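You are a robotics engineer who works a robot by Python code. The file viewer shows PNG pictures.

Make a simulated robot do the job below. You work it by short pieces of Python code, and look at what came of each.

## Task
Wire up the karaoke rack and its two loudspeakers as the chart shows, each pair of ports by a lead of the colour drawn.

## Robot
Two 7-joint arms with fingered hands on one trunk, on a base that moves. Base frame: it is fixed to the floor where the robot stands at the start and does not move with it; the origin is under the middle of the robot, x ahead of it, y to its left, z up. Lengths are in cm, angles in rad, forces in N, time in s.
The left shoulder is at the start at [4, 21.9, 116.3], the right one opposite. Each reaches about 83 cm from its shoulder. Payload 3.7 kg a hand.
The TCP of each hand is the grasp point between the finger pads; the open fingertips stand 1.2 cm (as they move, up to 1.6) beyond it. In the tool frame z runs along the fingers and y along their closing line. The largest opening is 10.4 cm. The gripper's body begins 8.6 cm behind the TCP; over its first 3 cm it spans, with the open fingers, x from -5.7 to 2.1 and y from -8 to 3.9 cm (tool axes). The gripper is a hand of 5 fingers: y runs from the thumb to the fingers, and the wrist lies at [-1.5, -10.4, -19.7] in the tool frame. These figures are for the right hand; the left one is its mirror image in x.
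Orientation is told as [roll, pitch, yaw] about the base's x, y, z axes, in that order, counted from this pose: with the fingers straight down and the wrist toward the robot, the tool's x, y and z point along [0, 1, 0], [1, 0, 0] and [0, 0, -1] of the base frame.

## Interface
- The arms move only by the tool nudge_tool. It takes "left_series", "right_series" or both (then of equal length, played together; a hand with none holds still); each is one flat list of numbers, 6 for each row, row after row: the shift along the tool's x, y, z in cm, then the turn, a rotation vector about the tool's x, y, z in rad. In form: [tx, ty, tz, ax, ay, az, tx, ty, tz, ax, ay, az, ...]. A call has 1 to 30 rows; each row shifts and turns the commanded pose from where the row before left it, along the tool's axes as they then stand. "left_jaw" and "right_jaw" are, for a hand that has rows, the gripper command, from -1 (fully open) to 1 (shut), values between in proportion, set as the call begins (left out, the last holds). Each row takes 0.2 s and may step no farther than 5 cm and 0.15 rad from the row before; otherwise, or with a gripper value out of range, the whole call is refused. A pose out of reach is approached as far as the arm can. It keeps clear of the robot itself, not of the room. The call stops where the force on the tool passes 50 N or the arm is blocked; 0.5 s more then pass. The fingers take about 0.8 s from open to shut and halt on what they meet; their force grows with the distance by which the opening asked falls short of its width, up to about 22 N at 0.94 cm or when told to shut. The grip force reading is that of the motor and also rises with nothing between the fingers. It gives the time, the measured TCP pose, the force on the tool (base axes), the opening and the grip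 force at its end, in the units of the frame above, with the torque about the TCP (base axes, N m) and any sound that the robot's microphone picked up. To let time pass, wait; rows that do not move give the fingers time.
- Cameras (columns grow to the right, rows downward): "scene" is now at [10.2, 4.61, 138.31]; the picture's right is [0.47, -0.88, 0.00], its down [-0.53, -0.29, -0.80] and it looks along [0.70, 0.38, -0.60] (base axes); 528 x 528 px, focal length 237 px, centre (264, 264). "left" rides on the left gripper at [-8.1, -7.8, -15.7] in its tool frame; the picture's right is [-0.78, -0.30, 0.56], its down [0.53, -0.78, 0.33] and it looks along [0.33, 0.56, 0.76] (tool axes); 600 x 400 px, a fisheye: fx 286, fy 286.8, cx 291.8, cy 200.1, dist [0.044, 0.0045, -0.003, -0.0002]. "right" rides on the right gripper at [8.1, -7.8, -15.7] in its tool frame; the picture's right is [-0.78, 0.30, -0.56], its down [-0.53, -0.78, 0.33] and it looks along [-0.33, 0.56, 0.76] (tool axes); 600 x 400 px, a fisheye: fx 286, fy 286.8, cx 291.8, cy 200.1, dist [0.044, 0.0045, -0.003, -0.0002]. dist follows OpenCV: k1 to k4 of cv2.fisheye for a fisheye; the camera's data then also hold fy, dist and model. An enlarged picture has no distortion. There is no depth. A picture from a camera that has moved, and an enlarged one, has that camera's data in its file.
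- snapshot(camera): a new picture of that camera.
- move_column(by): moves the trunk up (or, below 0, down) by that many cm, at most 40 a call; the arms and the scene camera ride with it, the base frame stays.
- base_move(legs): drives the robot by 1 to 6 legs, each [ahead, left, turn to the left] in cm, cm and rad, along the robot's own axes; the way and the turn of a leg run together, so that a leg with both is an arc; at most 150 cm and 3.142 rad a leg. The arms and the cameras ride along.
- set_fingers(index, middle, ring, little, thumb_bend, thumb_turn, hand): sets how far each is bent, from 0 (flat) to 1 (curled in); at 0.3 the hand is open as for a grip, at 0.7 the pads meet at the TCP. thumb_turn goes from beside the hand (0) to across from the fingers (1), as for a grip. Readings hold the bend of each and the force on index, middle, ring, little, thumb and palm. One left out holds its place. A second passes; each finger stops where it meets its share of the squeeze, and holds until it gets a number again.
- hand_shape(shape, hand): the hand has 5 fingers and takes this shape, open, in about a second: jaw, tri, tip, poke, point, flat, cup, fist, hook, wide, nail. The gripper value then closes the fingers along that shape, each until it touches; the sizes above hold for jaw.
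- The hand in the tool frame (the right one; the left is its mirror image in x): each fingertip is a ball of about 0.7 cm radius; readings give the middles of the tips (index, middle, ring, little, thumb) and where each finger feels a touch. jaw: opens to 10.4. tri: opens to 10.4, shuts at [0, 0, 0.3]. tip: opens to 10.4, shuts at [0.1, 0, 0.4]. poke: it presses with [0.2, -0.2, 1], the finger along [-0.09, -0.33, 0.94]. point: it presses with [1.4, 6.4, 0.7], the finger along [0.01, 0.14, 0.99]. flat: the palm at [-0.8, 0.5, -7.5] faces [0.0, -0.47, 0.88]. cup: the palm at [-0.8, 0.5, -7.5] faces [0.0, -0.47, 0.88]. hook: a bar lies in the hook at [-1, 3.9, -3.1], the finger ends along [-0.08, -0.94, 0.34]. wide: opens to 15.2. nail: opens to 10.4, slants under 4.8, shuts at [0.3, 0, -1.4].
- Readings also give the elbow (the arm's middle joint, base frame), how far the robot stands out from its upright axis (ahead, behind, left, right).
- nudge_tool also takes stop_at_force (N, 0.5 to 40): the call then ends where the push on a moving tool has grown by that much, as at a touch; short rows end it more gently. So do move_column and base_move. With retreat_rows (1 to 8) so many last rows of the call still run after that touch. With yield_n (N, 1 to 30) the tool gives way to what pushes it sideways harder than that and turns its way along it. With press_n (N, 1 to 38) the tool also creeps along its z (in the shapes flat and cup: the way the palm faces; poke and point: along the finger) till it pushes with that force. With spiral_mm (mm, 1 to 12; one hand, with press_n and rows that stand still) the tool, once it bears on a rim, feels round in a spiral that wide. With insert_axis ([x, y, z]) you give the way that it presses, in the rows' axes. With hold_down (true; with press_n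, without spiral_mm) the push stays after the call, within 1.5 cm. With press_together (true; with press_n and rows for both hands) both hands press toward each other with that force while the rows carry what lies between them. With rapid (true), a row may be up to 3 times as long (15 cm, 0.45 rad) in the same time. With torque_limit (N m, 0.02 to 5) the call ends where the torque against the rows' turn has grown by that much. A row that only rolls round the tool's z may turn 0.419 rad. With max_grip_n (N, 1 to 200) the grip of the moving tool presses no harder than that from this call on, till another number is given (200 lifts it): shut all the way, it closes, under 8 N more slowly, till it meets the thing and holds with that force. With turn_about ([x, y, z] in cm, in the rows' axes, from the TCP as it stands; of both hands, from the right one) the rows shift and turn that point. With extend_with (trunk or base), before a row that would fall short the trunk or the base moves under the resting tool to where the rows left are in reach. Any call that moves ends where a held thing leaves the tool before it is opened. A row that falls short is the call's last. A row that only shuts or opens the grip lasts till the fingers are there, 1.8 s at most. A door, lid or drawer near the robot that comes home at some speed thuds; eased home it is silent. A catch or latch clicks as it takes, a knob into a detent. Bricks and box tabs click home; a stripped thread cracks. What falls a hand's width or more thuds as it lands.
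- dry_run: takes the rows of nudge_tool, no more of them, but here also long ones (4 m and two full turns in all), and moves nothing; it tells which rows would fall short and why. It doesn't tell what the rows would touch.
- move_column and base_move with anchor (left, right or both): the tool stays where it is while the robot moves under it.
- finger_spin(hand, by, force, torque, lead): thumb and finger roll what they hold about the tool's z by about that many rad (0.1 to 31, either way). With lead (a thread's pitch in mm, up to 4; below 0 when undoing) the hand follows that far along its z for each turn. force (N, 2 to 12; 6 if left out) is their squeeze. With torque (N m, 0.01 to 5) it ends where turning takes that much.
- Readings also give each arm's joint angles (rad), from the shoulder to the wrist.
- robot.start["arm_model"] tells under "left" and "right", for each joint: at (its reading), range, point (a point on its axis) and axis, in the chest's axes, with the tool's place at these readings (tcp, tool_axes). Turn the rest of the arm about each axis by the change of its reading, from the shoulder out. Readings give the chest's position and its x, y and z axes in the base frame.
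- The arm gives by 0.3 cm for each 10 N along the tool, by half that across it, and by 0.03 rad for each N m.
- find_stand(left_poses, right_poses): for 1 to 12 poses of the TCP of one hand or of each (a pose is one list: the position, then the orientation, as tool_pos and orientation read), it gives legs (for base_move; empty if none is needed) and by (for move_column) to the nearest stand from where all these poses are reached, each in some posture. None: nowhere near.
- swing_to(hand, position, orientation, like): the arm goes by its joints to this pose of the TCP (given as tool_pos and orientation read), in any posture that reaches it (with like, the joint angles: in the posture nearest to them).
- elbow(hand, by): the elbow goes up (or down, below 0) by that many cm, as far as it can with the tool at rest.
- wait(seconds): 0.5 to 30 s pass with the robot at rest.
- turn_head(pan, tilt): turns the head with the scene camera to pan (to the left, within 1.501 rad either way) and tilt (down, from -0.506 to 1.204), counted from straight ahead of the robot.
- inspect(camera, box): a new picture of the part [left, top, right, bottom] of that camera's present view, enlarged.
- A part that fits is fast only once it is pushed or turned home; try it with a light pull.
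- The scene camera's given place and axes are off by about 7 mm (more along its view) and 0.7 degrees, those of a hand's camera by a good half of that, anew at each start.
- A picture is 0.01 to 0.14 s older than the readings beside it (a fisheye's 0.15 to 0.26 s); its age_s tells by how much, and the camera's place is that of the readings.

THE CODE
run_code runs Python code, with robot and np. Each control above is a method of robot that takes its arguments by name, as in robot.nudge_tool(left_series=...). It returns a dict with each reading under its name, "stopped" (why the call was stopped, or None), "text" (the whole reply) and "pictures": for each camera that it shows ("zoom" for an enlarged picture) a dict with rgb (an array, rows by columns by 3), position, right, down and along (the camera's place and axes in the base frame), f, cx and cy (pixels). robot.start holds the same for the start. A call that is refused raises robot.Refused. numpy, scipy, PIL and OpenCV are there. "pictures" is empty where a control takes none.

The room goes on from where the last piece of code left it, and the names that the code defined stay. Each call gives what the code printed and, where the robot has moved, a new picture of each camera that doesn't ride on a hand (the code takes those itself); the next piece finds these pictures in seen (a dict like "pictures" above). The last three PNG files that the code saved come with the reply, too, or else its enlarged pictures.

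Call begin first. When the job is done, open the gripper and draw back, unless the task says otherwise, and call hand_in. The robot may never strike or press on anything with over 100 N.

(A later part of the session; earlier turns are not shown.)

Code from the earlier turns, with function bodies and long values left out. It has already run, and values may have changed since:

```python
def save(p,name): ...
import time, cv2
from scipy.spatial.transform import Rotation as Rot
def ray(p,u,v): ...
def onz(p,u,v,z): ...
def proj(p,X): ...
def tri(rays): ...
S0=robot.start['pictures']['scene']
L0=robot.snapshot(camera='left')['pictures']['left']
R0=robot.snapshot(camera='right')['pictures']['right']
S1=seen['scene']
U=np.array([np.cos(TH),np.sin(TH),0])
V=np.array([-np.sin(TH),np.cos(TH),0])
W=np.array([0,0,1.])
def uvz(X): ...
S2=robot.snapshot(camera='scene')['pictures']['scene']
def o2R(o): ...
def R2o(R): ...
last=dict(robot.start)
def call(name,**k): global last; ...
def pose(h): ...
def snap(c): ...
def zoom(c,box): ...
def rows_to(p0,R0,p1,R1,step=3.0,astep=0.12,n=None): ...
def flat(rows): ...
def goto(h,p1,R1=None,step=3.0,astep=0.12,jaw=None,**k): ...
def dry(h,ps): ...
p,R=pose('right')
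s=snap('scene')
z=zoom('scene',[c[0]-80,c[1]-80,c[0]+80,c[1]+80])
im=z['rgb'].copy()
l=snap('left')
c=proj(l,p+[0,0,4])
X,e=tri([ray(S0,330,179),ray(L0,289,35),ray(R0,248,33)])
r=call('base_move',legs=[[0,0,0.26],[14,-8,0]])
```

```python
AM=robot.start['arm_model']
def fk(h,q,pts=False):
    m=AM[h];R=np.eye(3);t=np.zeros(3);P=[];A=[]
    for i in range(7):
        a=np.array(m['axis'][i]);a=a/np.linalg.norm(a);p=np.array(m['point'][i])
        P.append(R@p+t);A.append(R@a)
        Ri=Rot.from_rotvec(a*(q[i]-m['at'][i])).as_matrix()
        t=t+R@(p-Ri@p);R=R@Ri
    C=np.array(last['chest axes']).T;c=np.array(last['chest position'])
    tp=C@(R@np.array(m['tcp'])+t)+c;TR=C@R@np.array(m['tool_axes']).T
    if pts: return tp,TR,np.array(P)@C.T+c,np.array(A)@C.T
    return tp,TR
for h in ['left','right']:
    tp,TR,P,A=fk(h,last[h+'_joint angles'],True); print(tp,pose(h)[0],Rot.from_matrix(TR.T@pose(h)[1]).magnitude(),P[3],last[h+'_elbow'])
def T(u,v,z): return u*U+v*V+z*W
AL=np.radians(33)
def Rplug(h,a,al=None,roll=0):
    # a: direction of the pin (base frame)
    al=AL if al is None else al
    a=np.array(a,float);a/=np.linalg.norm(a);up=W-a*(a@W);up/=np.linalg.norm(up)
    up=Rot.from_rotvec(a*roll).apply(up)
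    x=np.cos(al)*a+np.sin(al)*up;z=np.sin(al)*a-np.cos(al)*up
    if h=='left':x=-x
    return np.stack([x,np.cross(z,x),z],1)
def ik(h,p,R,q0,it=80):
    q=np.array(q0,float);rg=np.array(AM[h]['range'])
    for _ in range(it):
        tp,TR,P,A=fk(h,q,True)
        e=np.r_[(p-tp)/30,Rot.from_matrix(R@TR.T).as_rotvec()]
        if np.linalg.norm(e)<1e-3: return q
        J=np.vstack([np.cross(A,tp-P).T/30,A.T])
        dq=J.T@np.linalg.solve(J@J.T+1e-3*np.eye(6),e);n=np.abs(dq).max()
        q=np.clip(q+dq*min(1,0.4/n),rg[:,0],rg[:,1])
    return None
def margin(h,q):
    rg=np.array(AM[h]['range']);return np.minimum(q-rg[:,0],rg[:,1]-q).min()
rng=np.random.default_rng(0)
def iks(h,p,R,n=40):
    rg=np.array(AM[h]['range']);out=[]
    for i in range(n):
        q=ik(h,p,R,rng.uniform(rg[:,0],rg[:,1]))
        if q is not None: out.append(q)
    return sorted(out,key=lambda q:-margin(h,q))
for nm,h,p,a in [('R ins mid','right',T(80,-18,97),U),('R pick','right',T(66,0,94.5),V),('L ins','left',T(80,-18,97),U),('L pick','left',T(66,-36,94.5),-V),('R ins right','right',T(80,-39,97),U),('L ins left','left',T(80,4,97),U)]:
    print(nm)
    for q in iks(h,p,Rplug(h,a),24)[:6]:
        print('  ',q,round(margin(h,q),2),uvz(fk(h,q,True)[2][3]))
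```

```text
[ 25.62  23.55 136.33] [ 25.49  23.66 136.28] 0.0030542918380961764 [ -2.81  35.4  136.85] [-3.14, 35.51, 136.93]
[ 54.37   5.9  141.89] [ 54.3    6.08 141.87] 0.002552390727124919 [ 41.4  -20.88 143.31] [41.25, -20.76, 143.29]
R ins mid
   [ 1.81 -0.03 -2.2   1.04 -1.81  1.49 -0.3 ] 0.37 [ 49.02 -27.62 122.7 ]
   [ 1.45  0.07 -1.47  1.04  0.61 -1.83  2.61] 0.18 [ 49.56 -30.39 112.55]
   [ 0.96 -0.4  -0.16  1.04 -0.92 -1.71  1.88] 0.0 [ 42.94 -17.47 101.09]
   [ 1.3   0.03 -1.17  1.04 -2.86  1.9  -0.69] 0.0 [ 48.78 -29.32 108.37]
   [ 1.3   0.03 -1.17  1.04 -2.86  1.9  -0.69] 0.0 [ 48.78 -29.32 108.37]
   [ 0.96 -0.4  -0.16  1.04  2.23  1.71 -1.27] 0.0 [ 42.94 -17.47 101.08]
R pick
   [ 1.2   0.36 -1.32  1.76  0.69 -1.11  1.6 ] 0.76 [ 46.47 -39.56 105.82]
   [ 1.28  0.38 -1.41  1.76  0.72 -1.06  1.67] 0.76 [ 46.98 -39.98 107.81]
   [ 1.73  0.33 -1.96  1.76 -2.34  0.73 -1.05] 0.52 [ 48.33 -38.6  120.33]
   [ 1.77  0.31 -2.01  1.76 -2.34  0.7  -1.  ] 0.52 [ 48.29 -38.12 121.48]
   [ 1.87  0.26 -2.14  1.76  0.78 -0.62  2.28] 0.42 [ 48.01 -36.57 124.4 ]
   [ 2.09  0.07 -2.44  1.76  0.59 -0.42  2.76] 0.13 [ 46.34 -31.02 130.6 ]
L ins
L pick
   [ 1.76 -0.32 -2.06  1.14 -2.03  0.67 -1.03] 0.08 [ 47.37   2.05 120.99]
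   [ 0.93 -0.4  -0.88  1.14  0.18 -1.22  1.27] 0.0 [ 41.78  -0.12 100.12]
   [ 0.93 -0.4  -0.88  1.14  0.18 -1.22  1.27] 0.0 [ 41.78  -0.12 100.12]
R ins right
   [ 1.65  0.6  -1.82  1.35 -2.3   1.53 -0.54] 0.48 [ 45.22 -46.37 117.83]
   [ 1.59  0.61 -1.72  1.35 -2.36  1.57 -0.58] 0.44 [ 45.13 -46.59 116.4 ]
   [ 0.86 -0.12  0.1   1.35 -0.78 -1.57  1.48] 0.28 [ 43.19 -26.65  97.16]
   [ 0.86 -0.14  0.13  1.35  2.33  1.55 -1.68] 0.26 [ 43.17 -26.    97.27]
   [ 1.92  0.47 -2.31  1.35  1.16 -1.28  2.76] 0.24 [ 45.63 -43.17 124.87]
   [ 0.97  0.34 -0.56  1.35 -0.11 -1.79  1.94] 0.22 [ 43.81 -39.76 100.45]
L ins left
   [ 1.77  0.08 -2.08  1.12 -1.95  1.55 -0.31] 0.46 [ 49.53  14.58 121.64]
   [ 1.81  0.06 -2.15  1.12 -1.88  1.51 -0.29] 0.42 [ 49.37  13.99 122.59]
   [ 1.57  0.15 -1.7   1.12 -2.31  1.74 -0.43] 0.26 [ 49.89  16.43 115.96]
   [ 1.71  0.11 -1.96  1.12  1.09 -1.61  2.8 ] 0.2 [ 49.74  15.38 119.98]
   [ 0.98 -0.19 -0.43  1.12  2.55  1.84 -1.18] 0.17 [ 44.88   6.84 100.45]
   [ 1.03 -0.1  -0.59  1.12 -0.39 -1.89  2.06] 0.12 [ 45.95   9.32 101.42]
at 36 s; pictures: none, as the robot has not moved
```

```python
def best(h,p,R,seeds):
    b=None
    for s_ in seeds:
        q=ik(h,p,R,s_)
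        if q is None: continue
        # null space climb
        rg=np.array(AM[h]['range'])
        for k in range(6):
            mid=rg.mean(1);hw=(rg[:,1]-rg[:,0])/2
            g=-((q-mid)/hw)**7/hw
            tp,TR,P,A=fk(h,q,True);J=np.vstack([np.cross(A,tp-P).T/30,A.T]);N=np.linalg.svd(J)[2][-1]
            q2=ik(h,p,R,q+N*np.sign(N@g)*0.15)
            if q2 is None or margin(h,q2)<=margin(h,q):break
            q=q2
        if b is None or margin(h,q)>margin(h,b): b=q
    return b
seedR=[[1.77,0.31,-2.01,1.5,-2.1,1.2,-0.6]]
for bu,bv,bz in [(14,6,0),(18,6,0),(18,6,6),(18,12,6)]:
    off=T(bu-14,bv+8,bz);print('base',bu,bv,bz)
    for nm,p,a in [('insL',T(81,4,97),U),('ins mid top',T(81,-18,108),U),('insR',T(81,-39,97),U),('pick left',T(66,0,94.5),V),('pick left near',T(56,-15,94.5),V),('pick right',T(64,-36,94.5),-V),('pick right',T(64,-20,94.5),-V),('pick right45',T(64,-20,94.5),U-V),('pick back45',T(60,-20,94.5),V-U),('pick back',T(60,-20,94.5),-U)]:
        q=best('right',p-off,Rplug('right',a),seedR+[[1.77,0.31,-2.01,1.5,1.0,-1.2,2.5],[1.3,0.4,-1.4,1.7,0.7,-1.1,1.6]])
        print('   ',nm,q,None if q is None else (round(margin('right',q),2),uvz(fk('right',q,True)[2][3]+off)))
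```

```text
base 14 6 0
    insL [ 1.51 -0.26 -1.59  0.59  0.72 -1.7   2.58] (np.float64(0.14), array([ 48.14,  -6.14, 114.32]))
    ins mid top [ 1.96  0.37 -2.02  1.23 -1.95  1.56 -0.57] (np.float64(0.45), array([ 46.27, -25.87, 126.94]))
    insR [ 1.57  0.81 -1.68  1.2   0.77 -1.32  2.32] (np.float64(0.69), array([ 41.28, -37.67, 115.88]))
    pick left [ 1.45  0.8  -1.62  1.92 -2.23  0.78 -1.57] (np.float64(0.59), array([ 41.29, -37.47, 113.38]))
    pick left near [ 1.68  1.4  -1.92  2.24 -2.01  0.57 -1.92] (np.float64(0.27), array([ 24.99, -47.04, 116.32]))
    pick right [ 1.75  0.44 -2.34  0.84 -1.28  1.97  0.41] (np.float64(0.04), array([ 47.08, -28.3 , 119.96]))
    pick right [ 1.74  0.15 -2.34  0.84 -1.02  2.01  0.68] (np.float64(0.0), array([ 49.34, -19.42, 120.28]))
    pick right45 [ 1.9   0.31 -2.27  1.53 -1.49  1.8   0.46] (np.float64(0.21), array([ 47.44, -24.34, 124.87]))
    pick back45 [ 1.09  1.09 -1.08  1.48  2.12 -1.24 -0.38] (np.float64(0.75), array([ 32.74, -43.38, 109.55]))
    pick back [ 1.71  0.65 -2.14  0.94 -0.44  1.66  1.87] (np.float64(0.35), array([ 44.11, -33.99, 118.67]))
base 18 6 0
    insL [ 1.66 -0.15 -1.89  0.95 -2.06  1.73 -0.3 ] (np.float64(0.25), array([ 53.03,  -9.54, 118.39]))
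    ins mid top [ 2.07  0.43 -2.11  1.45 -1.88  1.57 -0.44] (np.float64(0.44), array([ 48.44, -27.7 , 129.48]))
    insR [ 1.59  0.93 -1.72  1.43  0.76 -1.38  2.4 ] (np.float64(0.6), array([ 42.4 , -40.41, 116.39]))
    pick left [ 1.44  0.86 -1.63  2.08 -2.33  0.84 -1.45] (np.float64(0.43), array([ 43.97, -38.8 , 113.27]))
    pick left near [ 1.66  1.52 -1.92  2.37 -2.08  0.59 -1.89] (np.float64(0.14), array([ 25.44, -47.63, 115.86]))
    pick right [ 1.86  0.55 -2.41  1.15 -1.23  1.9   0.57] (np.float64(0.1), array([ 48.98, -31.54, 122.73]))
    pick right [ 1.85  0.24 -2.37  1.15 -0.95  1.91  0.83] (np.float64(0.1), array([ 52.36, -22.27, 123.28]))
    pick right45 [ 1.95  0.35 -2.29  1.71 -1.45  1.79  0.58] (np.float64(0.22), array([ 50.66, -25.53, 126.16]))
    pick back45 [ 0.89  1.18 -0.88  1.66  2.07 -1.23 -0.32] (np.float64(0.77), array([ 33.19, -44.8 , 108.69]))
    pick back [ 1.71  0.81 -2.04  1.22 -0.55  1.57  1.98] (np.float64(0.44), array([ 44.89, -37.96, 118.59]))
base 18 6 6
    insL [ 1.54 -0.18 -1.93  0.89 -2.12  1.66 -0.26] (np.float64(0.23), array([ 52.9 ,  -8.78, 120.69]))
    ins mid top [ 1.91  0.45 -2.05  1.48 -2.02  1.58 -0.36] (np.float64(0.43), array([ 49.84, -28.52, 131.15]))
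    insR [ 1.34  0.91 -1.52  1.38  0.6  -1.35  2.41] (np.float64(0.59), array([ 42.37, -39.96, 117.48]))
    pick left [ 0.78  0.74 -1.02  2.02  0.67 -1.01  1.33] (np.float64(0.49), array([ 39.86, -36.36, 105.57]))
    pick left near [ 1.46  1.45 -1.95  2.3  -2.41  0.45 -1.68] (np.float64(0.21), array([ 27.26, -47.35, 120.86]))
    pick right [ 1.69  0.55 -2.32  1.08 -1.31  1.85  0.59] (np.float64(0.15), array([ 49.75, -31.39, 124.28]))
    pick right [ 1.69  0.23 -2.32  1.08 -1.04  1.86  0.84] (np.float64(0.15), array([ 53.11, -22.02, 124.72]))
    pick right45 [ 1.78  0.34 -2.27  1.66 -1.56  1.76  0.63] (np.float64(0.25), array([ 51.96, -25.35, 127.31]))
    pick back45 [ 0.73  1.12 -0.83  1.6   2.02 -1.18 -0.42] (np.float64(0.83), array([ 32.95, -44.01, 111.87]))
    pick back [ 1.59  0.78 -2.05  1.15 -0.57  1.5   1.89] (np.float64(0.5), array([ 45.8 , -37.09, 121.67]))
base 18 12 6
    insL [ 1.63 -0.   -2.04  1.12 -2.04  1.6  -0.18] (np.float64(0.4), array([ 53.72,  -8.33, 123.26]))
    ins mid top [ 1.94  0.59 -2.09  1.52 -2.06  1.51 -0.43] (np.float64(0.48), array([ 47.75, -26.44, 131.06]))
    insR [ 1.16  0.95 -1.22  1.28  0.52 -1.28  2.2 ] (np.float64(0.73), array([ 40.41, -34.87, 114.86]))
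    pick left [ 0.69  0.9  -0.9   2.03  0.82 -0.92  1.18] (np.float64(0.49), array([ 36.28, -33.87, 106.82]))
    pick left near [ 1.48  1.6  -1.94  2.2  -1.9   0.36 -2.26] (np.float64(0.32), array([ 22.82, -41.79, 121.4 ]))
    pick right [ 1.65  0.64 -2.26  0.99 -1.44  1.87  0.44] (np.float64(0.14), array([ 48.33, -27.81, 123.09]))
    pick right [ 1.7   0.36 -2.33  1.12 -1.14  1.85  0.77] (np.float64(0.15), array([ 52.04, -20.08, 124.85]))
    pick right45 [ 1.82  0.49 -2.33  1.71 -1.66  1.72  0.56] (np.float64(0.23), array([ 50.09, -23.79, 127.87]))
    pick back45 [ 0.79  1.19 -0.9   1.45  2.14 -1.26 -0.6 ] (np.float64(0.72), array([ 32.13, -38.93, 113.73]))
    pick back [ 1.61  0.8  -2.13  1.01 -0.53  1.61  1.74] (np.float64(0.39), array([ 45.13, -31.83, 121.97]))
at 36 s; pictures: none, as the robot has not moved
```

```python
r=call('move_column',by=5)
r=call('base_move',legs=[[3.5,18,0.003]])
print(r['robot x, y, heading'],uvz(np.array(r['chest position'])))
p=T(66,-12,118);R=Rplug('right',U)
print(dry('right',[(p,R)])['text'])
print(best('right',p,R,seedR))
```

```text
[14.14, 13.6, 0.258] [ 17.71   9.89 121.08]
every row is in reach
right fingertips at the last pose, as now bent (base frame): [[67.5, 3.8, 117.6], [63.6, 4.8, 121.4], [61.7, 4.6, 121.3], [60.5, 4.4, 121.2], [66.6, 7.0, 117.7]]
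[ 2.45  0.52 -2.17  2.01 -1.62  1.69 -0.15]
at 40 s; pictures: scene
```

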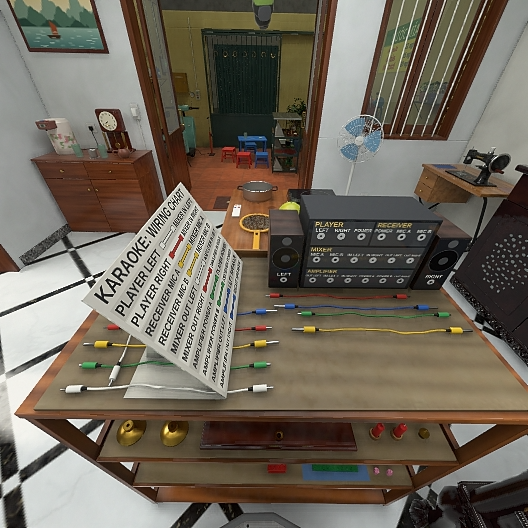

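```python
p=T(60,-14,125);R=Rplug('right',U+V)
q=best('right',p,R,seedR);print(q)
r=call('swing_to',hand='right',position=list(p),orientation=list(R2o(R)),like=list(q))
print(r['right_joint angles'],uvz(np.array(r['right_elbow'])))
r=goto('right',T(66,-14,108),Rplug('right',U))
print(r['right_joint angles'],uvz(np.array(r['right_elbow'])))
call('wait',seconds=0.5)
s=snap('right');save(s,'a.png')
```

```text
[ 2.26  1.15 -1.54  2.25 -1.73  1.63 -1.11]
[2.244, 1.143, -1.513, 2.243, -1.73, 1.648, -1.112] [ 33.01 -40.33 130.35]
[2.042, 0.658, -2.035, 2.115, -1.951, 1.819, -0.019] [ 45.44 -30.16 132.16]
at 49 s; pictures: scene, a.png
```

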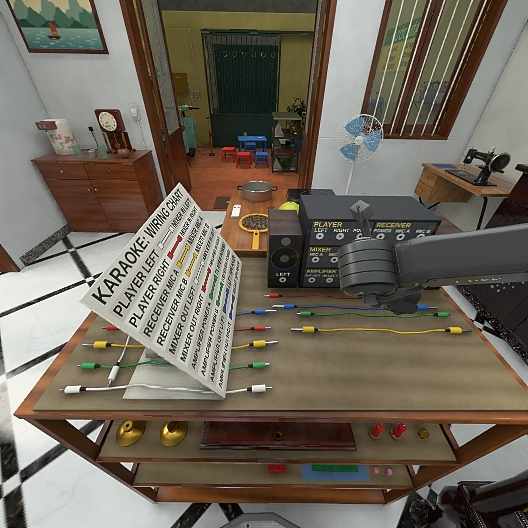

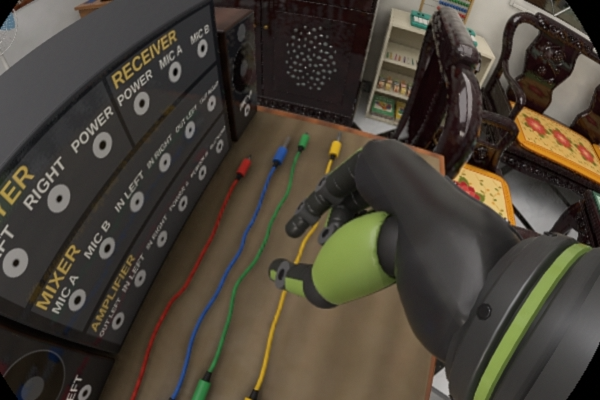

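```python
r=robot.inspect(camera='right',box=[0,0,260,400]); print(r.keys()); z=r['pictures']['zoom']; print({k:v for k,v in z.items() if k!='rgb'},z['rgb'].shape); save(z,'a.png')
r=goto('right',T(58,-35,118),Rplug('right',U+V))
z=zoom('scene',[260,195,480,305]);save(z,'b.png');SZ=z;print({k:v for k,v in z.items() if k!='rgb'},z['rgb'].shape)
```

```text
dict_keys(['stopped', 'text', '0.49 times; it has an f, cx and cy of its own', 'pictures'])
{'position': array([ 63.61,  10.49, 125.4 ]), 'right': array([-0.85, -0.53,  0.04]), 'down': array([-0.46,  0.68, -0.57]), 'along': array([ 0.27, -0.5 , -0.82]), 'f': 139.9, 'cx': 299.8, 'cy': 299.8, 'age_s': 0.227} (600, 600, 3)
{'position': array([ 25.44,  16.67, 142.82]), 'right': array([ 0.26, -0.97, -0.  ]), 'down': array([-0.58, -0.15, -0.8 ]), 'along': array([ 0.77,  0.2 , -0.6 ]), 'f': 568.3, 'cx': 9.6, 'cy': 297.6, 'age_s': 0.11} (528, 528, 3)
at 51 s; pictures: scene, a.png, b.png
```

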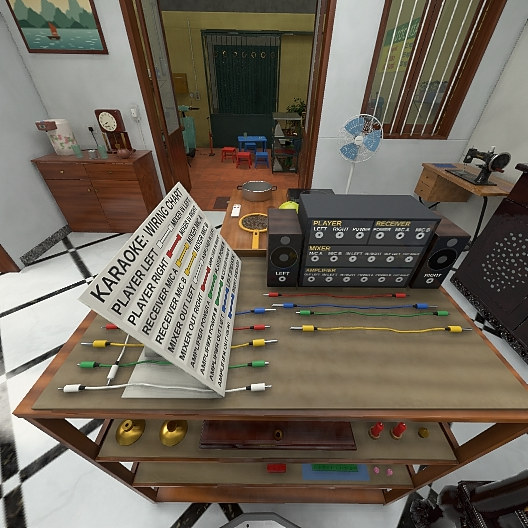

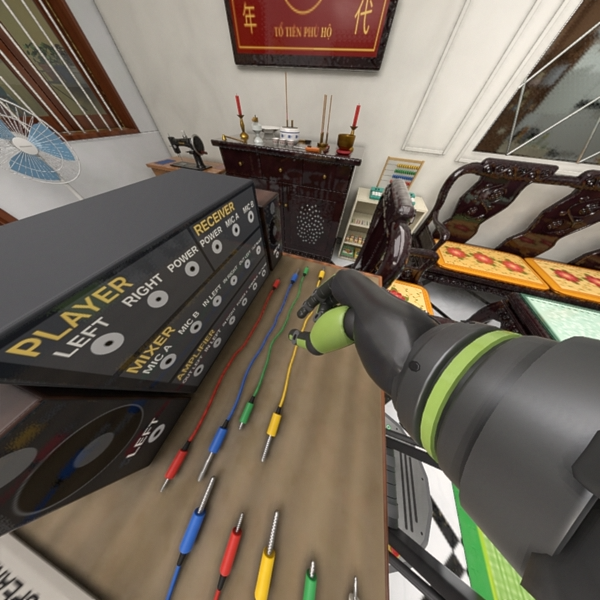

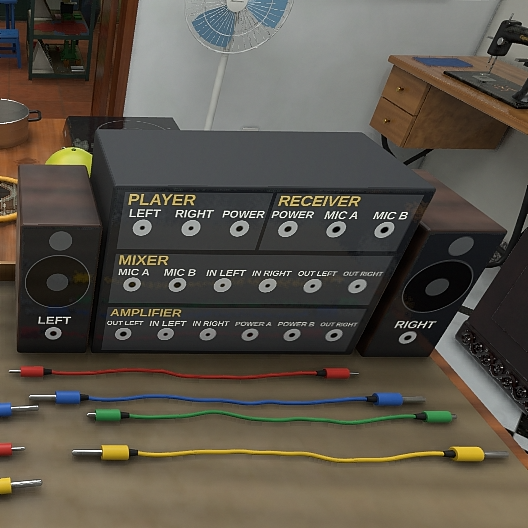

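```python
names=['PL_L','PL_R','PL_P','RC_P','RC_A','RC_B','MX_A','MX_B','MX_IL','MX_IR','MX_OL','MX_OR','AM_OL','AM_IL','AM_IR','AM_PA','AM_PB','AM_OR','SP_L','SP_R']
px=[(142,228),(190,228),(239,228),(287,229),(336,229),(384,229),(132,285),(177,285),(222,285),(267,286),(312,286),(357,286),(123,333),(165,334),(208,334),(250,335),(292,335),(334,336),(53,334),(407,337)]
def onplane(r_,n,c):
    o,d=r_;return o+d*(c-o@n)/(d@n)
PORT={n:onplane(ray(SZ,*q),U,83) for n,q in zip(names,px)}
for n in names: print(n,uvz(PORT[n]))
def grab(cam,pts,margin=12,minsz=60):
    # zoom that covers the given base-frame points
    s=snap(cam);q=np.atleast_2d(proj(s,np.array(pts)));H,Wd=s['rgb'].shape[:2]
    lo=q.min(0)-margin;hi=q.max(0)+margin;c=(lo+hi)/2;hs=np.maximum((hi-lo)/2,minsz/2)
    lo=np.maximum(c-hs,0);hi=np.minimum(c+hs,[Wd,H])
    z=dict(zoom(cam,[lo[0],lo[1],hi[0],hi[1]]));z['cam']=cam
    if cam!='scene': z['tp'],z['tR']=pose(cam)
    return z
views=[]
cand=[(T(68,-14,108),Rplug('right',U,np.radians(60))),(T(70,-8,103),Rplug('right',U+0.7*V,np.radians(50))),(T(68,-24,104),Rplug('right',U+0.5*V,np.radians(60))),(T(72,-18,110),Rplug('right',U+V*1.5,np.radians(20),0.5)),(T(72,-28,104),Rplug('right',U,np.radians(40),0.4)),(T(74,-12,102),Rplug('right',U,np.radians(33)))]
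for p,R in cand:
    r=goto('right',p,R);call('wait',seconds=0.5)
    print(uvz(pose('right')[0]),r['right_joint angles'])
    s=snap('right');q=proj(s,np.array([PORT[n] for n in names]))
    im=s['rgb'].copy()
    for x in q: cv2.circle(im,(int(x[0]),int(x[1])),3,(255,0,0),1)
    zs=[]
    for grp in [[0,1,6,7,12,13],[2,3,8,9,14,15],[4,5,10,11,16,17],[18],[19]]:
        ok=[i for i in grp if 8<q[i,0]<592 and 8<q[i,1]<392]
        if ok: 
            z=grab('right',[PORT[names[i]] for i in ok],margin=22);z['ids']=ok;zs.append(z)
    views.append((im,zs))
save(np.vstack([np.hstack([views[2*i][0],views[2*i+1][0]]) for i in range(3)]),'a.png')
```

```text
PL_L [ 83.    -4.93 111.27]
PL_R [ 83.   -10.19 111.26]
PL_P [ 83.   -15.55 111.26]
RC_P [ 83.   -20.84 111.13]
RC_A [ 83.   -26.21 111.12]
RC_B [ 83.   -31.48 111.12]
MX_A [ 83.    -4.83 103.57]
MX_B [ 83.   -10.13 103.56]
MX_IL [ 83.   -15.42 103.55]
MX_IR [ 83.   -20.76 103.4 ]
MX_OL [ 83.   -26.06 103.4 ]
MX_OR [ 83.   -31.37 103.39]
AM_OL [83.   -4.67 96.13]
AM_IL [83.   -9.97 95.95]
AM_IR [ 83.   -15.38  95.95]
AM_PA [ 83.   -20.7   95.77]
AM_PB [ 83.   -25.99  95.77]
AM_OR [ 83.   -31.34  95.59]
SP_L [83.    4.11 95.97]
SP_R [ 83.   -40.63  95.42]
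[ 68.07 -13.25 107.92] [1.911, 0.614, -2.135, 2.234, -2.426, 1.929, 0.393]
[ 69.75  -8.37 103.12] [1.925, 0.813, -2.246, 2.251, -2.735, 1.311, -0.066]
[ 69.09 -15.06 103.55] [2.143, 0.93, -2.555, 2.3, -2.868, 1.201, 0.082]
[ 72.14 -18.12 110.26] [2.159, 0.88, -2.15, 1.452, -1.211, 1.194, -1.906]
[ 72.12 -28.13 103.82] [2.028, 1.166, -2.131, 1.913, -2.096, 1.223, -0.347]
[ 73.98 -11.4  102.1 ] [1.894, 0.469, -2.103, 1.763, -2.035, 1.651, -0.073]
at 66 s; pictures: scene, a.png
```

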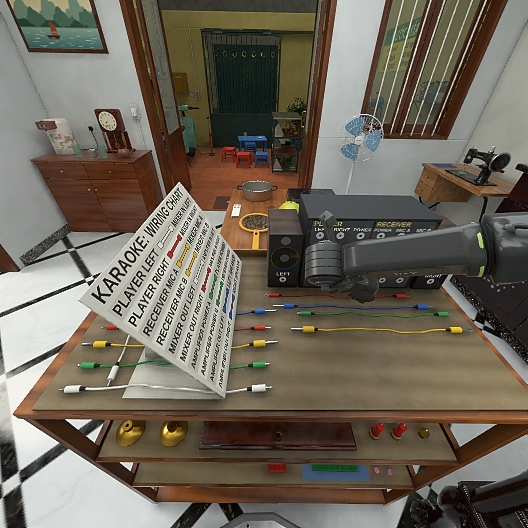

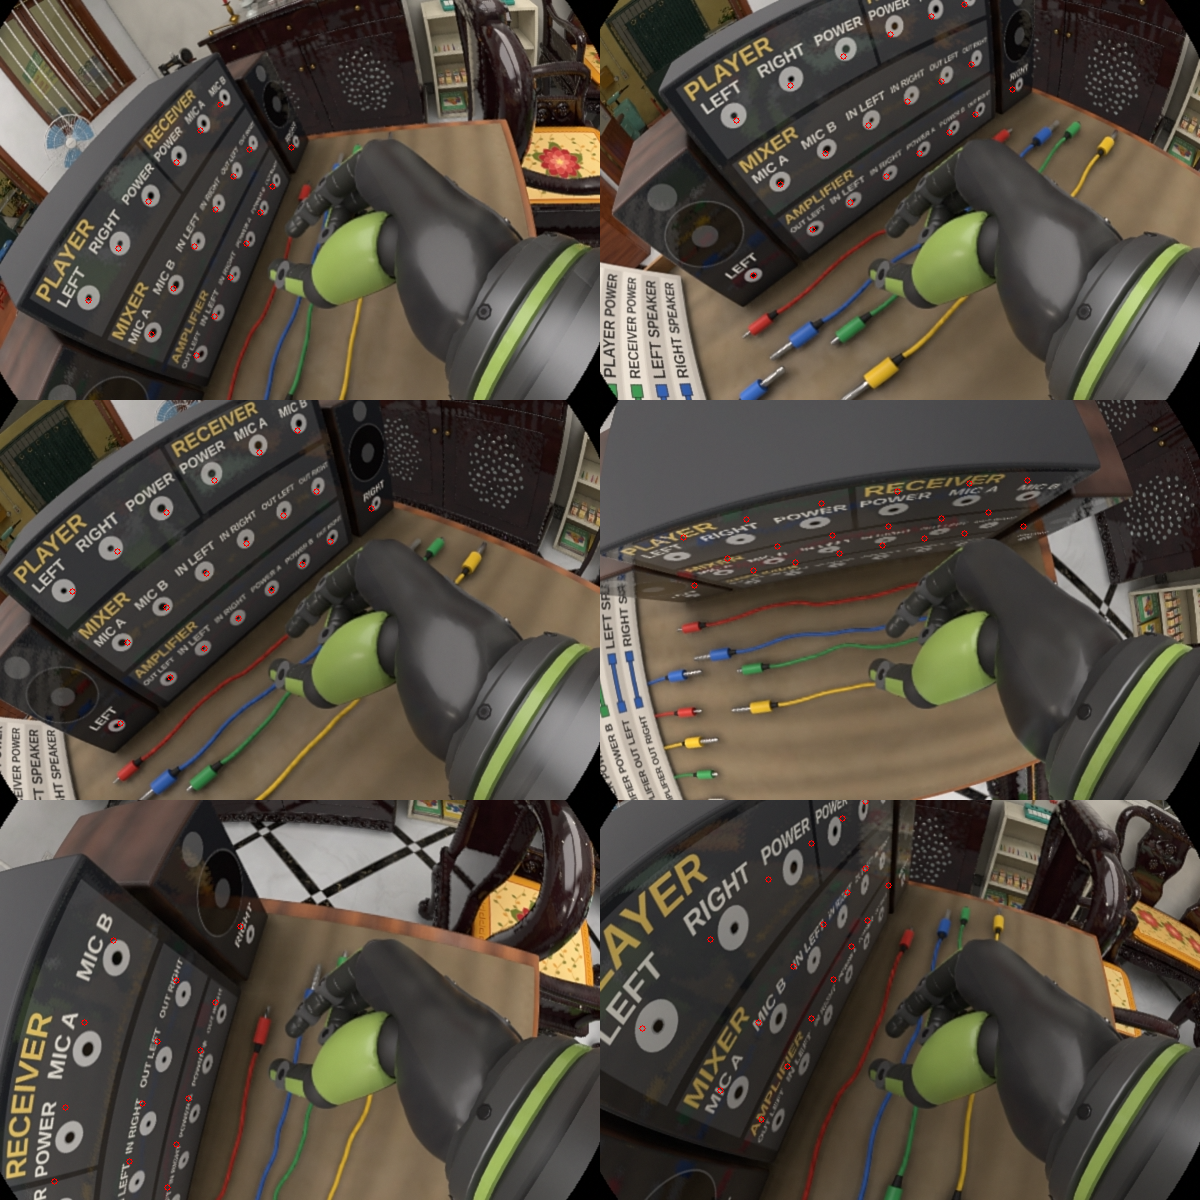

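```python
from scipy import ndimage as ndi
from scipy.optimize import least_squares
CAL={'right':np.zeros(6),'left':np.zeros(6),'scene':np.zeros(6)}
def corr(z,cal=None):
    # picture with calibrated camera pose
    c=CAL[z['cam']] if cal is None else cal
    o=dict(z)
    B=z['tR'] if z['cam']!='scene' else np.stack([z['right'],z['down'],z['along']],1)
    D=B@Rot.from_rotvec(c[3:]).as_matrix()@B.T
    o['position']=np.array(z['position'])+B@c[:3]
    for k in ['right','down','along']: o[k]=D@np.array(z[k])
    return o
def rect(z,C,e1,e2,h=2.0,res=40):
    n=int(2*h*res);g=(np.arange(n)-(n-1)/2)/res
    X=C+g[None,:,None]*e1+g[:,None,None]*e2
    q=proj(z,X.reshape(-1,3)).reshape(n,n,2).astype(np.float32)
    return cv2.remap(z['rgb'],q[...,0],q[...,1],cv2.INTER_LINEAR),g
def ring(z,C,h=2.4):
    im,g=rect(z,C,-V,-W,h);gr=cv2.GaussianBlur(im.min(2).astype(np.float32),(0,0),1.5)
    th=(np.percentile(gr,40)+np.percentile(gr,96))/2
    m=ndi.binary_fill_holes(gr>th);m=ndi.binary_opening(m,iterations=6);lab,n=ndi.label(m);b=None
    for i in range(1,n+1):
        mm=lab==i;A=mm.sum()/1600
        if not 1.6<A<4.2: continue
        yy,xx=np.nonzero(mm)
        if min(xx.min(),yy.min())==0 or max(xx.max(),yy.max())==len(g)-1: continue
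        ev=np.linalg.eigvalsh(np.cov(xx,yy));fill=mm.sum()/(4*np.pi*np.sqrt(ev.prod()))
        if fill<0.985 or ev[0]/ev[1]<0.6: continue
        x=np.interp(xx.mean(),np.arange(len(g)),g);y=np.interp(yy.mean(),np.arange(len(g)),g)
        if b is None or np.hypot(x,y)<b[0]: b=(np.hypot(x,y),C-V*x-W*y,A)
    return (None if b is None else b[1:]),im
SZ=dict(SZ);SZ['cam']='scene'
PORT={n:onplane(ray(SZ,*q),U,81.8) for n,q in zip(names,px)}
def collect(zs_all):
    obs=[]
    for z in zs_all:
        zc=corr(z)
        for i in z['ids']:
            b,im=ring(zc,PORT[names[i]])
            if b is not None: obs.append((z,i,proj(zc,b[0]),b[1]))
    return obs
SZ['ids']=list(range(20))
allz=[z for v in views for z in v[1]]+[SZ]
obs=collect(allz);print(len(obs),np.median([o[3] for o in obs]))
def bundle(obs):
    def res(x):
        cal={'right':x[:6],'scene':x[6:12]};P=x[12:].reshape(20,3);out=[];cache={}
        for z,i,q,A in obs:
            if id(z) not in cache: cache[id(z)]=corr(z,cal[z['cam']])
            zc=cache[id(z)];out+=list((proj(zc,P[i])-q)/z['f']*np.linalg.norm(P[i]-zc['position'])/0.03)
        out+=list(x[:3]/0.4)+list(x[3:6]/0.007)+list(x[6:9]/0.7)+list(x[9:12]/0.012)
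        return np.array(out)
    x0=np.r_[CAL['right'],CAL['scene'],np.array([PORT[n] for n in names]).ravel()]
    s=least_squares(res,x0,loss='soft_l1');return s
for it in range(2):
    s_=bundle(obs);x=s_.x;CAL['right']=x[:6];CAL['scene']=x[6:12]
    PORT={n:x[12+3*i:15+3*i] for i,n in enumerate(names)}
    print('rms cm',np.sqrt(np.mean(s_.fun[:-12]**2))*0.03,np.median(np.abs(s_.fun[:-12]))*0.03,np.round(x[:12],4).tolist())
    obs=collect(allz);print(len(obs))
for n in names: print(n,uvz(PORT[n]),sum(o[1]==names.index(n) for o in obs))
```

```text
105 3.1775
rms cm 0.04222519681550408 0.018958146138502243 [0.0932, -0.5799, 0.2442, -0.001, -0.0026, -0.0044, -0.327, -0.0495, 1.4608, -0.0037, 0.014, -0.0106]
129
rms cm 0.038370791116306084 0.015408565202041284 [0.0586, -0.5066, 0.2887, -0.0005, -0.0023, -0.0026, -0.1584, -0.0575, 1.5853, -0.0037, 0.0128, -0.0089]
129
PL_L [ 80.91  -4.55 112.34] 6
PL_R [ 80.92  -9.59 112.34] 6
PL_P [ 80.9  -14.59 112.35] 7
RC_P [ 80.89 -19.6  112.35] 7
RC_A [ 80.89 -24.63 112.34] 7
RC_B [ 80.85 -29.62 112.38] 5
MX_A [ 80.92  -4.56 105.12] 6
MX_B [ 80.92  -9.59 105.11] 6
MX_IL [ 80.9  -14.6  105.14] 7
MX_IR [ 80.89 -19.61 105.15] 7
MX_OL [ 80.88 -24.62 105.15] 7
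MX_OR [ 80.87 -29.63 105.16] 7
AM_OL [80.93 -4.56 97.88] 6
AM_IL [80.91 -9.59 97.93] 7
AM_IR [ 80.9  -14.6   97.94] 7
AM_PA [ 80.89 -19.61  97.94] 7
AM_PB [ 80.88 -24.62  97.96] 7
AM_OR [ 80.86 -29.61  97.97] 6
SP_L [80.94  3.75 97.85] 4
SP_R [ 80.49 -38.22  97.99] 7
at 66 s; pictures: none, as the robot has not moved
```

```python
def goto(h,p1,R1=None,step=3.0,astep=0.12,jaw=None,check=True,**k):
    p0,R0=pose(h)
    if R1 is None:R1=R0
    p1=np.array(p1,float)
    rows=rows_to(p0,R0,p1,R1,step,astep)
    for i in range(0,len(rows),30):
        kw={h+'_series':flat(rows[i:i+30]),**k}
        if jaw is not None: kw[h+'_jaw']=jaw
        r=call('nudge_tool',**kw)
        if r.get('stopped'): return r
    p,R=pose(h);e=np.linalg.norm(p-p1);a=Rot.from_matrix(R.T@R1).magnitude()
    if check and (e>0.6 or a>0.04):
        print('SHORT by',round(e,2),round(a,3),r[h+'_joint angles']);raise RuntimeError('short')
    return r
def tips(h='right'):
    p,R=pose(h);return np.array([uvz(p+R@np.array(t)) for t in last[h+'_fingertips']])
r=goto('right',T(68,-12,105),Rplug('right',U))
r=goto('right',T(60,-8,100),Rplug('right',V),jaw=0.4)
r=goto('right',T(60,-8,97))
r=goto('right',T(60,-8,94),step=0.15,stop_at_force=2)
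print(r['text']);print(tips())
s=snap('right');save(s,'a.png')
```

```text
STOPPED nudge_tool stopped in row 10 (right hand): the force on the tool changed by as much as was asked; the commanded pose now lies on the row's line, as far along as the tool got
time_s: 73.2
left_tool_pos: [24.3, 41.7, 141.15]
left_orientation: [-0.002, -0.002, 0.261]
left_wrist_force: [0.0, 1.1, -0.1]
left_torque: [0.0, 0.02, 0.0]
left_gripper_width: 10.35
left_finger_force: 0.0
left_shape: jaw
left_bend: [0.3, 0.3, 0.3, 0.3, 0.3, 0.97]
left_finger forces: [0.0, 0.0, 0.0, 0.0, 0.1, 0.1]
left_fingertips: [[-0.55, 5.85, 0.33], [1.15, 5.9, 0.47], [2.8, 5.96, -0.01], [4.36, 5.72, -1.84], [0.03, -5.85, 0.24]]
left_joint angles: [0.593, 2.372, 0.677, 1.847, -0.625, 1.754, -2.454]
left_elbow: [-4.33, 53.68, 141.85]
right_tool_pos: [60.04, 7.64, 95.75]
right_orientation: [0.571, -0.004, 0.262]
right_wrist_force: [1.0, -0.4, 0.7]
right_torque: [-0.01, -0.02, 0.03]
right_gripper_width: 3.17
right_finger_force: 0.0
right_shape: tip
right_bend: [0.57, 0.93, 0.95, 0.96, 0.58, 1.0]
right_finger forces: [0.1, 0.0, 0.0, 0.0, 0.2, 0.0]
right_fingertips: [[0.05, 2.29, 0.37], [-0.87, -0.36, -4.69], [-2.58, -0.72, -5.61], [-3.6, -0.85, -6.19], [-0.04, -2.38, 0.25]]
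right_joint angles: [1.707, 1.264, -2.107, 2.231, -2.389, 0.501, -1.539]
right_elbow: [42.12, -32.15, 121.92]
right joints allow a turn about the tool's z of: [5.76, -1.571]
trunk travel left (down, up): [-45.0, 2.2]
robot x, y, heading: [14.15, 13.59, 0.258]
stands out: [47.1, 30.8, 51.0, 58.8]
chest position: [14.51, 13.94, 121.32]
chest axes: [[0.9665, 0.2565, -0.0001], [-0.2565, 0.9665, 0.0003], [0.0002, -0.0002, 1.0]]
head pan, tilt: [0.0, 0.649]
stopped in row 10 (right hand): the force on the tool changed by as much as was asked; the commanded pose now lies on the row's line, as far along as the tool got
[[ 62.28  -7.81  95.47]
 [ 59.62 -11.32  99.22]
 [ 59.26 -13.26  99.07]
 [ 59.14 -14.43  99.01]
 [ 57.61  -7.96  95.51]]
at 73 s; pictures: scene, a.png
```

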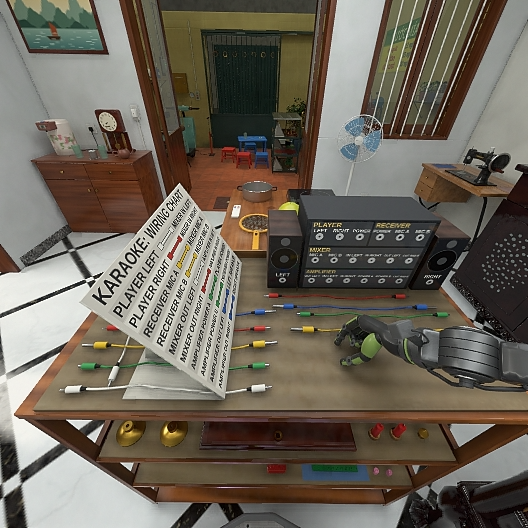

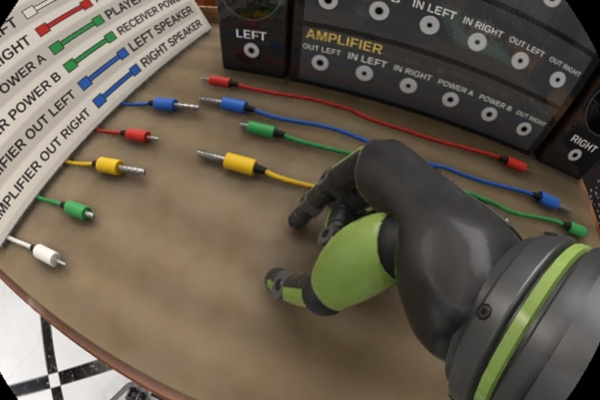

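```python
def step(h,d,still=3,**k):
    p,R=pose(h);row=list(R.T@np.array(d,float))+[0,0,0]
    return call('nudge_tool',**{h+'_series':flat([row]+[[0]*6]*still)},**k)
for i in range(12):
    r=step('right',-0.07*W)
    print(uvz(pose('right')[0]),r.get('right_mean force'),r['right_finger forces'],tips()[[0,4],2])
    if r['right_mean force'][2]>3: break
```

```text
[59.96 -8.01 95.73] [-0.02, -0.35, 1.91] [0.0, 0.0, 0.0, 0.0, 1.7, 0.0] [95.45 95.49]
[59.96 -8.   95.73] [-0.14, -0.54, 1.72] [0.0, 0.0, 0.0, 0.0, 1.6, 0.1] [95.45 95.49]
[59.95 -8.01 95.71] [0.25, -0.4, 3.42] [0.0, 0.0, 0.0, 0.0, 3.8, 0.0] [95.43 95.47]
at 77 s; pictures: scene
```

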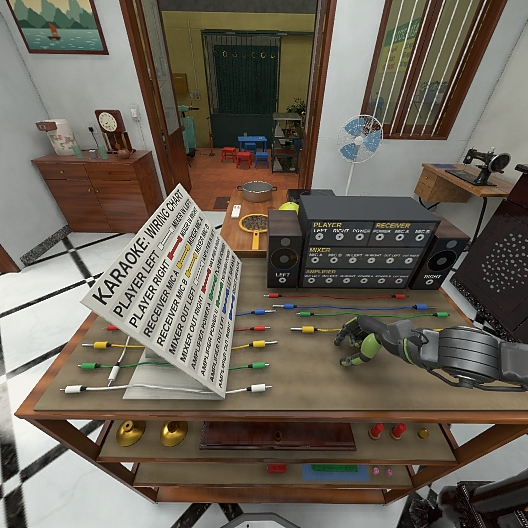

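```python
r=goto('right',T(62,-8,101));call('wait',seconds=0.5)
pts=[T(66,4,95.4),T(78,8,95.4),T(78,-3,95.4),T(66,-3,95.4)]
zA=grab('right',pts,margin=5);save(zA,'a.png')
r=goto('right',T(68,3,101),Rplug('right',V,np.radians(20)));call('wait',seconds=0.5)
zB=grab('right',pts,margin=5);save(zB,'b.png')
def topview(z,u0,u1,v0,v1,zz=95.4,res=40,grid=True):
    zc=corr(z);us=np.arange(u1,u0,-1/res);vs=np.arange(v1,v0,-1/res)
    X=us[:,None,None]*U+vs[None,:,None]*V+zz*W
    q=proj(zc,X.reshape(-1,3)).reshape(len(us),len(vs),2).astype(np.float32)
    im=cv2.remap(z['rgb'],q[...,0],q[...,1],cv2.INTER_LINEAR)
    if grid:
        st=1 if res>=35 else (2 if res>=18 else 5)
        for u in range(int(np.ceil(u0/st))*st,int(u1)+1,st):
            y=int((u1-u)*res);cv2.line(im,(0,y),(8,y),(255,255,255),1);cv2.putText(im,str(u),(9,y+4),0,0.4,(255,255,255),1)
        for v in range(int(np.ceil(v0/st))*st,int(v1)+1,st):
            x=int((v1-v)*res);cv2.line(im,(x,0),(x,8),(255,255,255),1);cv2.putText(im,str(v),(x-8,20),0,0.4,(255,255,255),1)
            for u in range(int(np.ceil(u0/st))*st,int(u1)+1,st): cv2.circle(im,(x,int((u1-u)*res)),1,(255,255,255),-1)
    return im
save(np.hstack([topview(zA,64,79,-4,10),topview(zB,64,79,-4,10)]),'c.png')
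```

```text
at 83 s; pictures: scene, a.png, b.png, c.png
```

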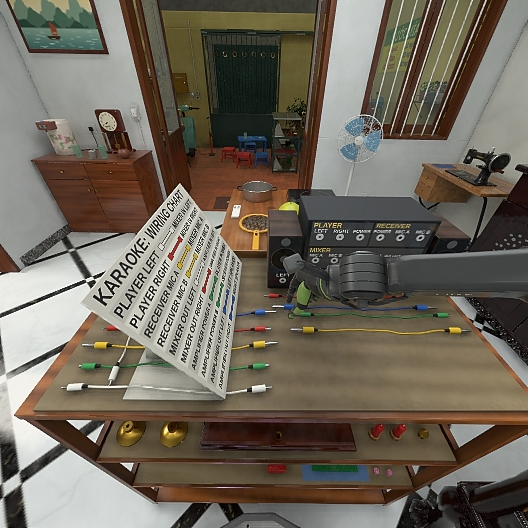

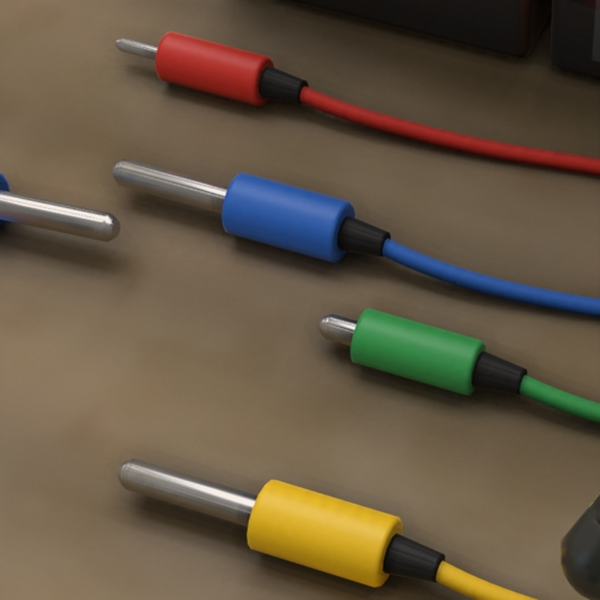

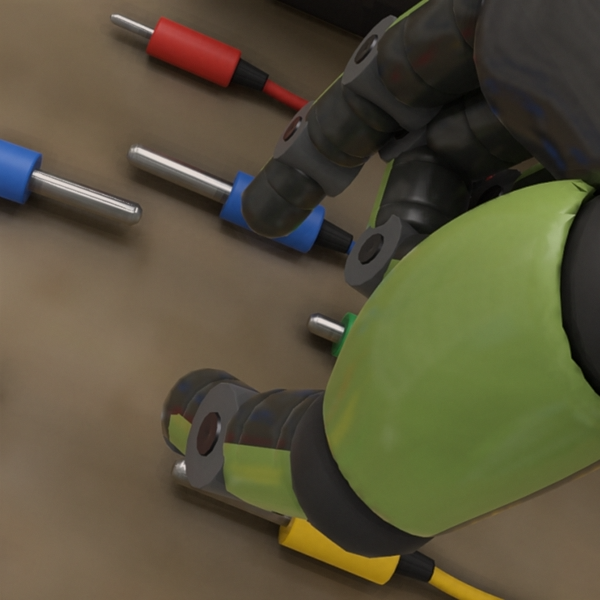

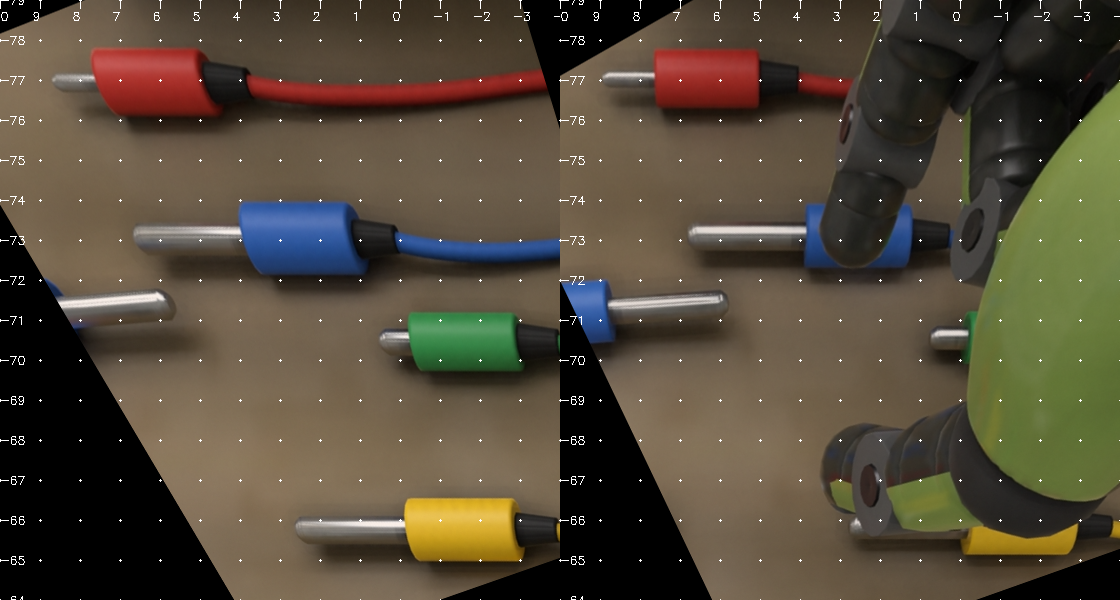

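```python
r=goto('right',T(60,3,103),Rplug('right',V,np.radians(50)));call('wait',seconds=0.5)
zA=grab('right',[T(50,17,95),T(50,11,95),T(62,17,95),T(62,11,95)],margin=5);save(zA,'a.png')
zB=grab('right',[T(64,17,95),T(64,11,95),T(76,17,95),T(76,9,95)],margin=5);save(zB,'b.png')
z=zoom('scene',[110,330,280,410]);save(z,'c.png')
```

```text
at 85 s; pictures: scene, a.png, b.png, c.png
```

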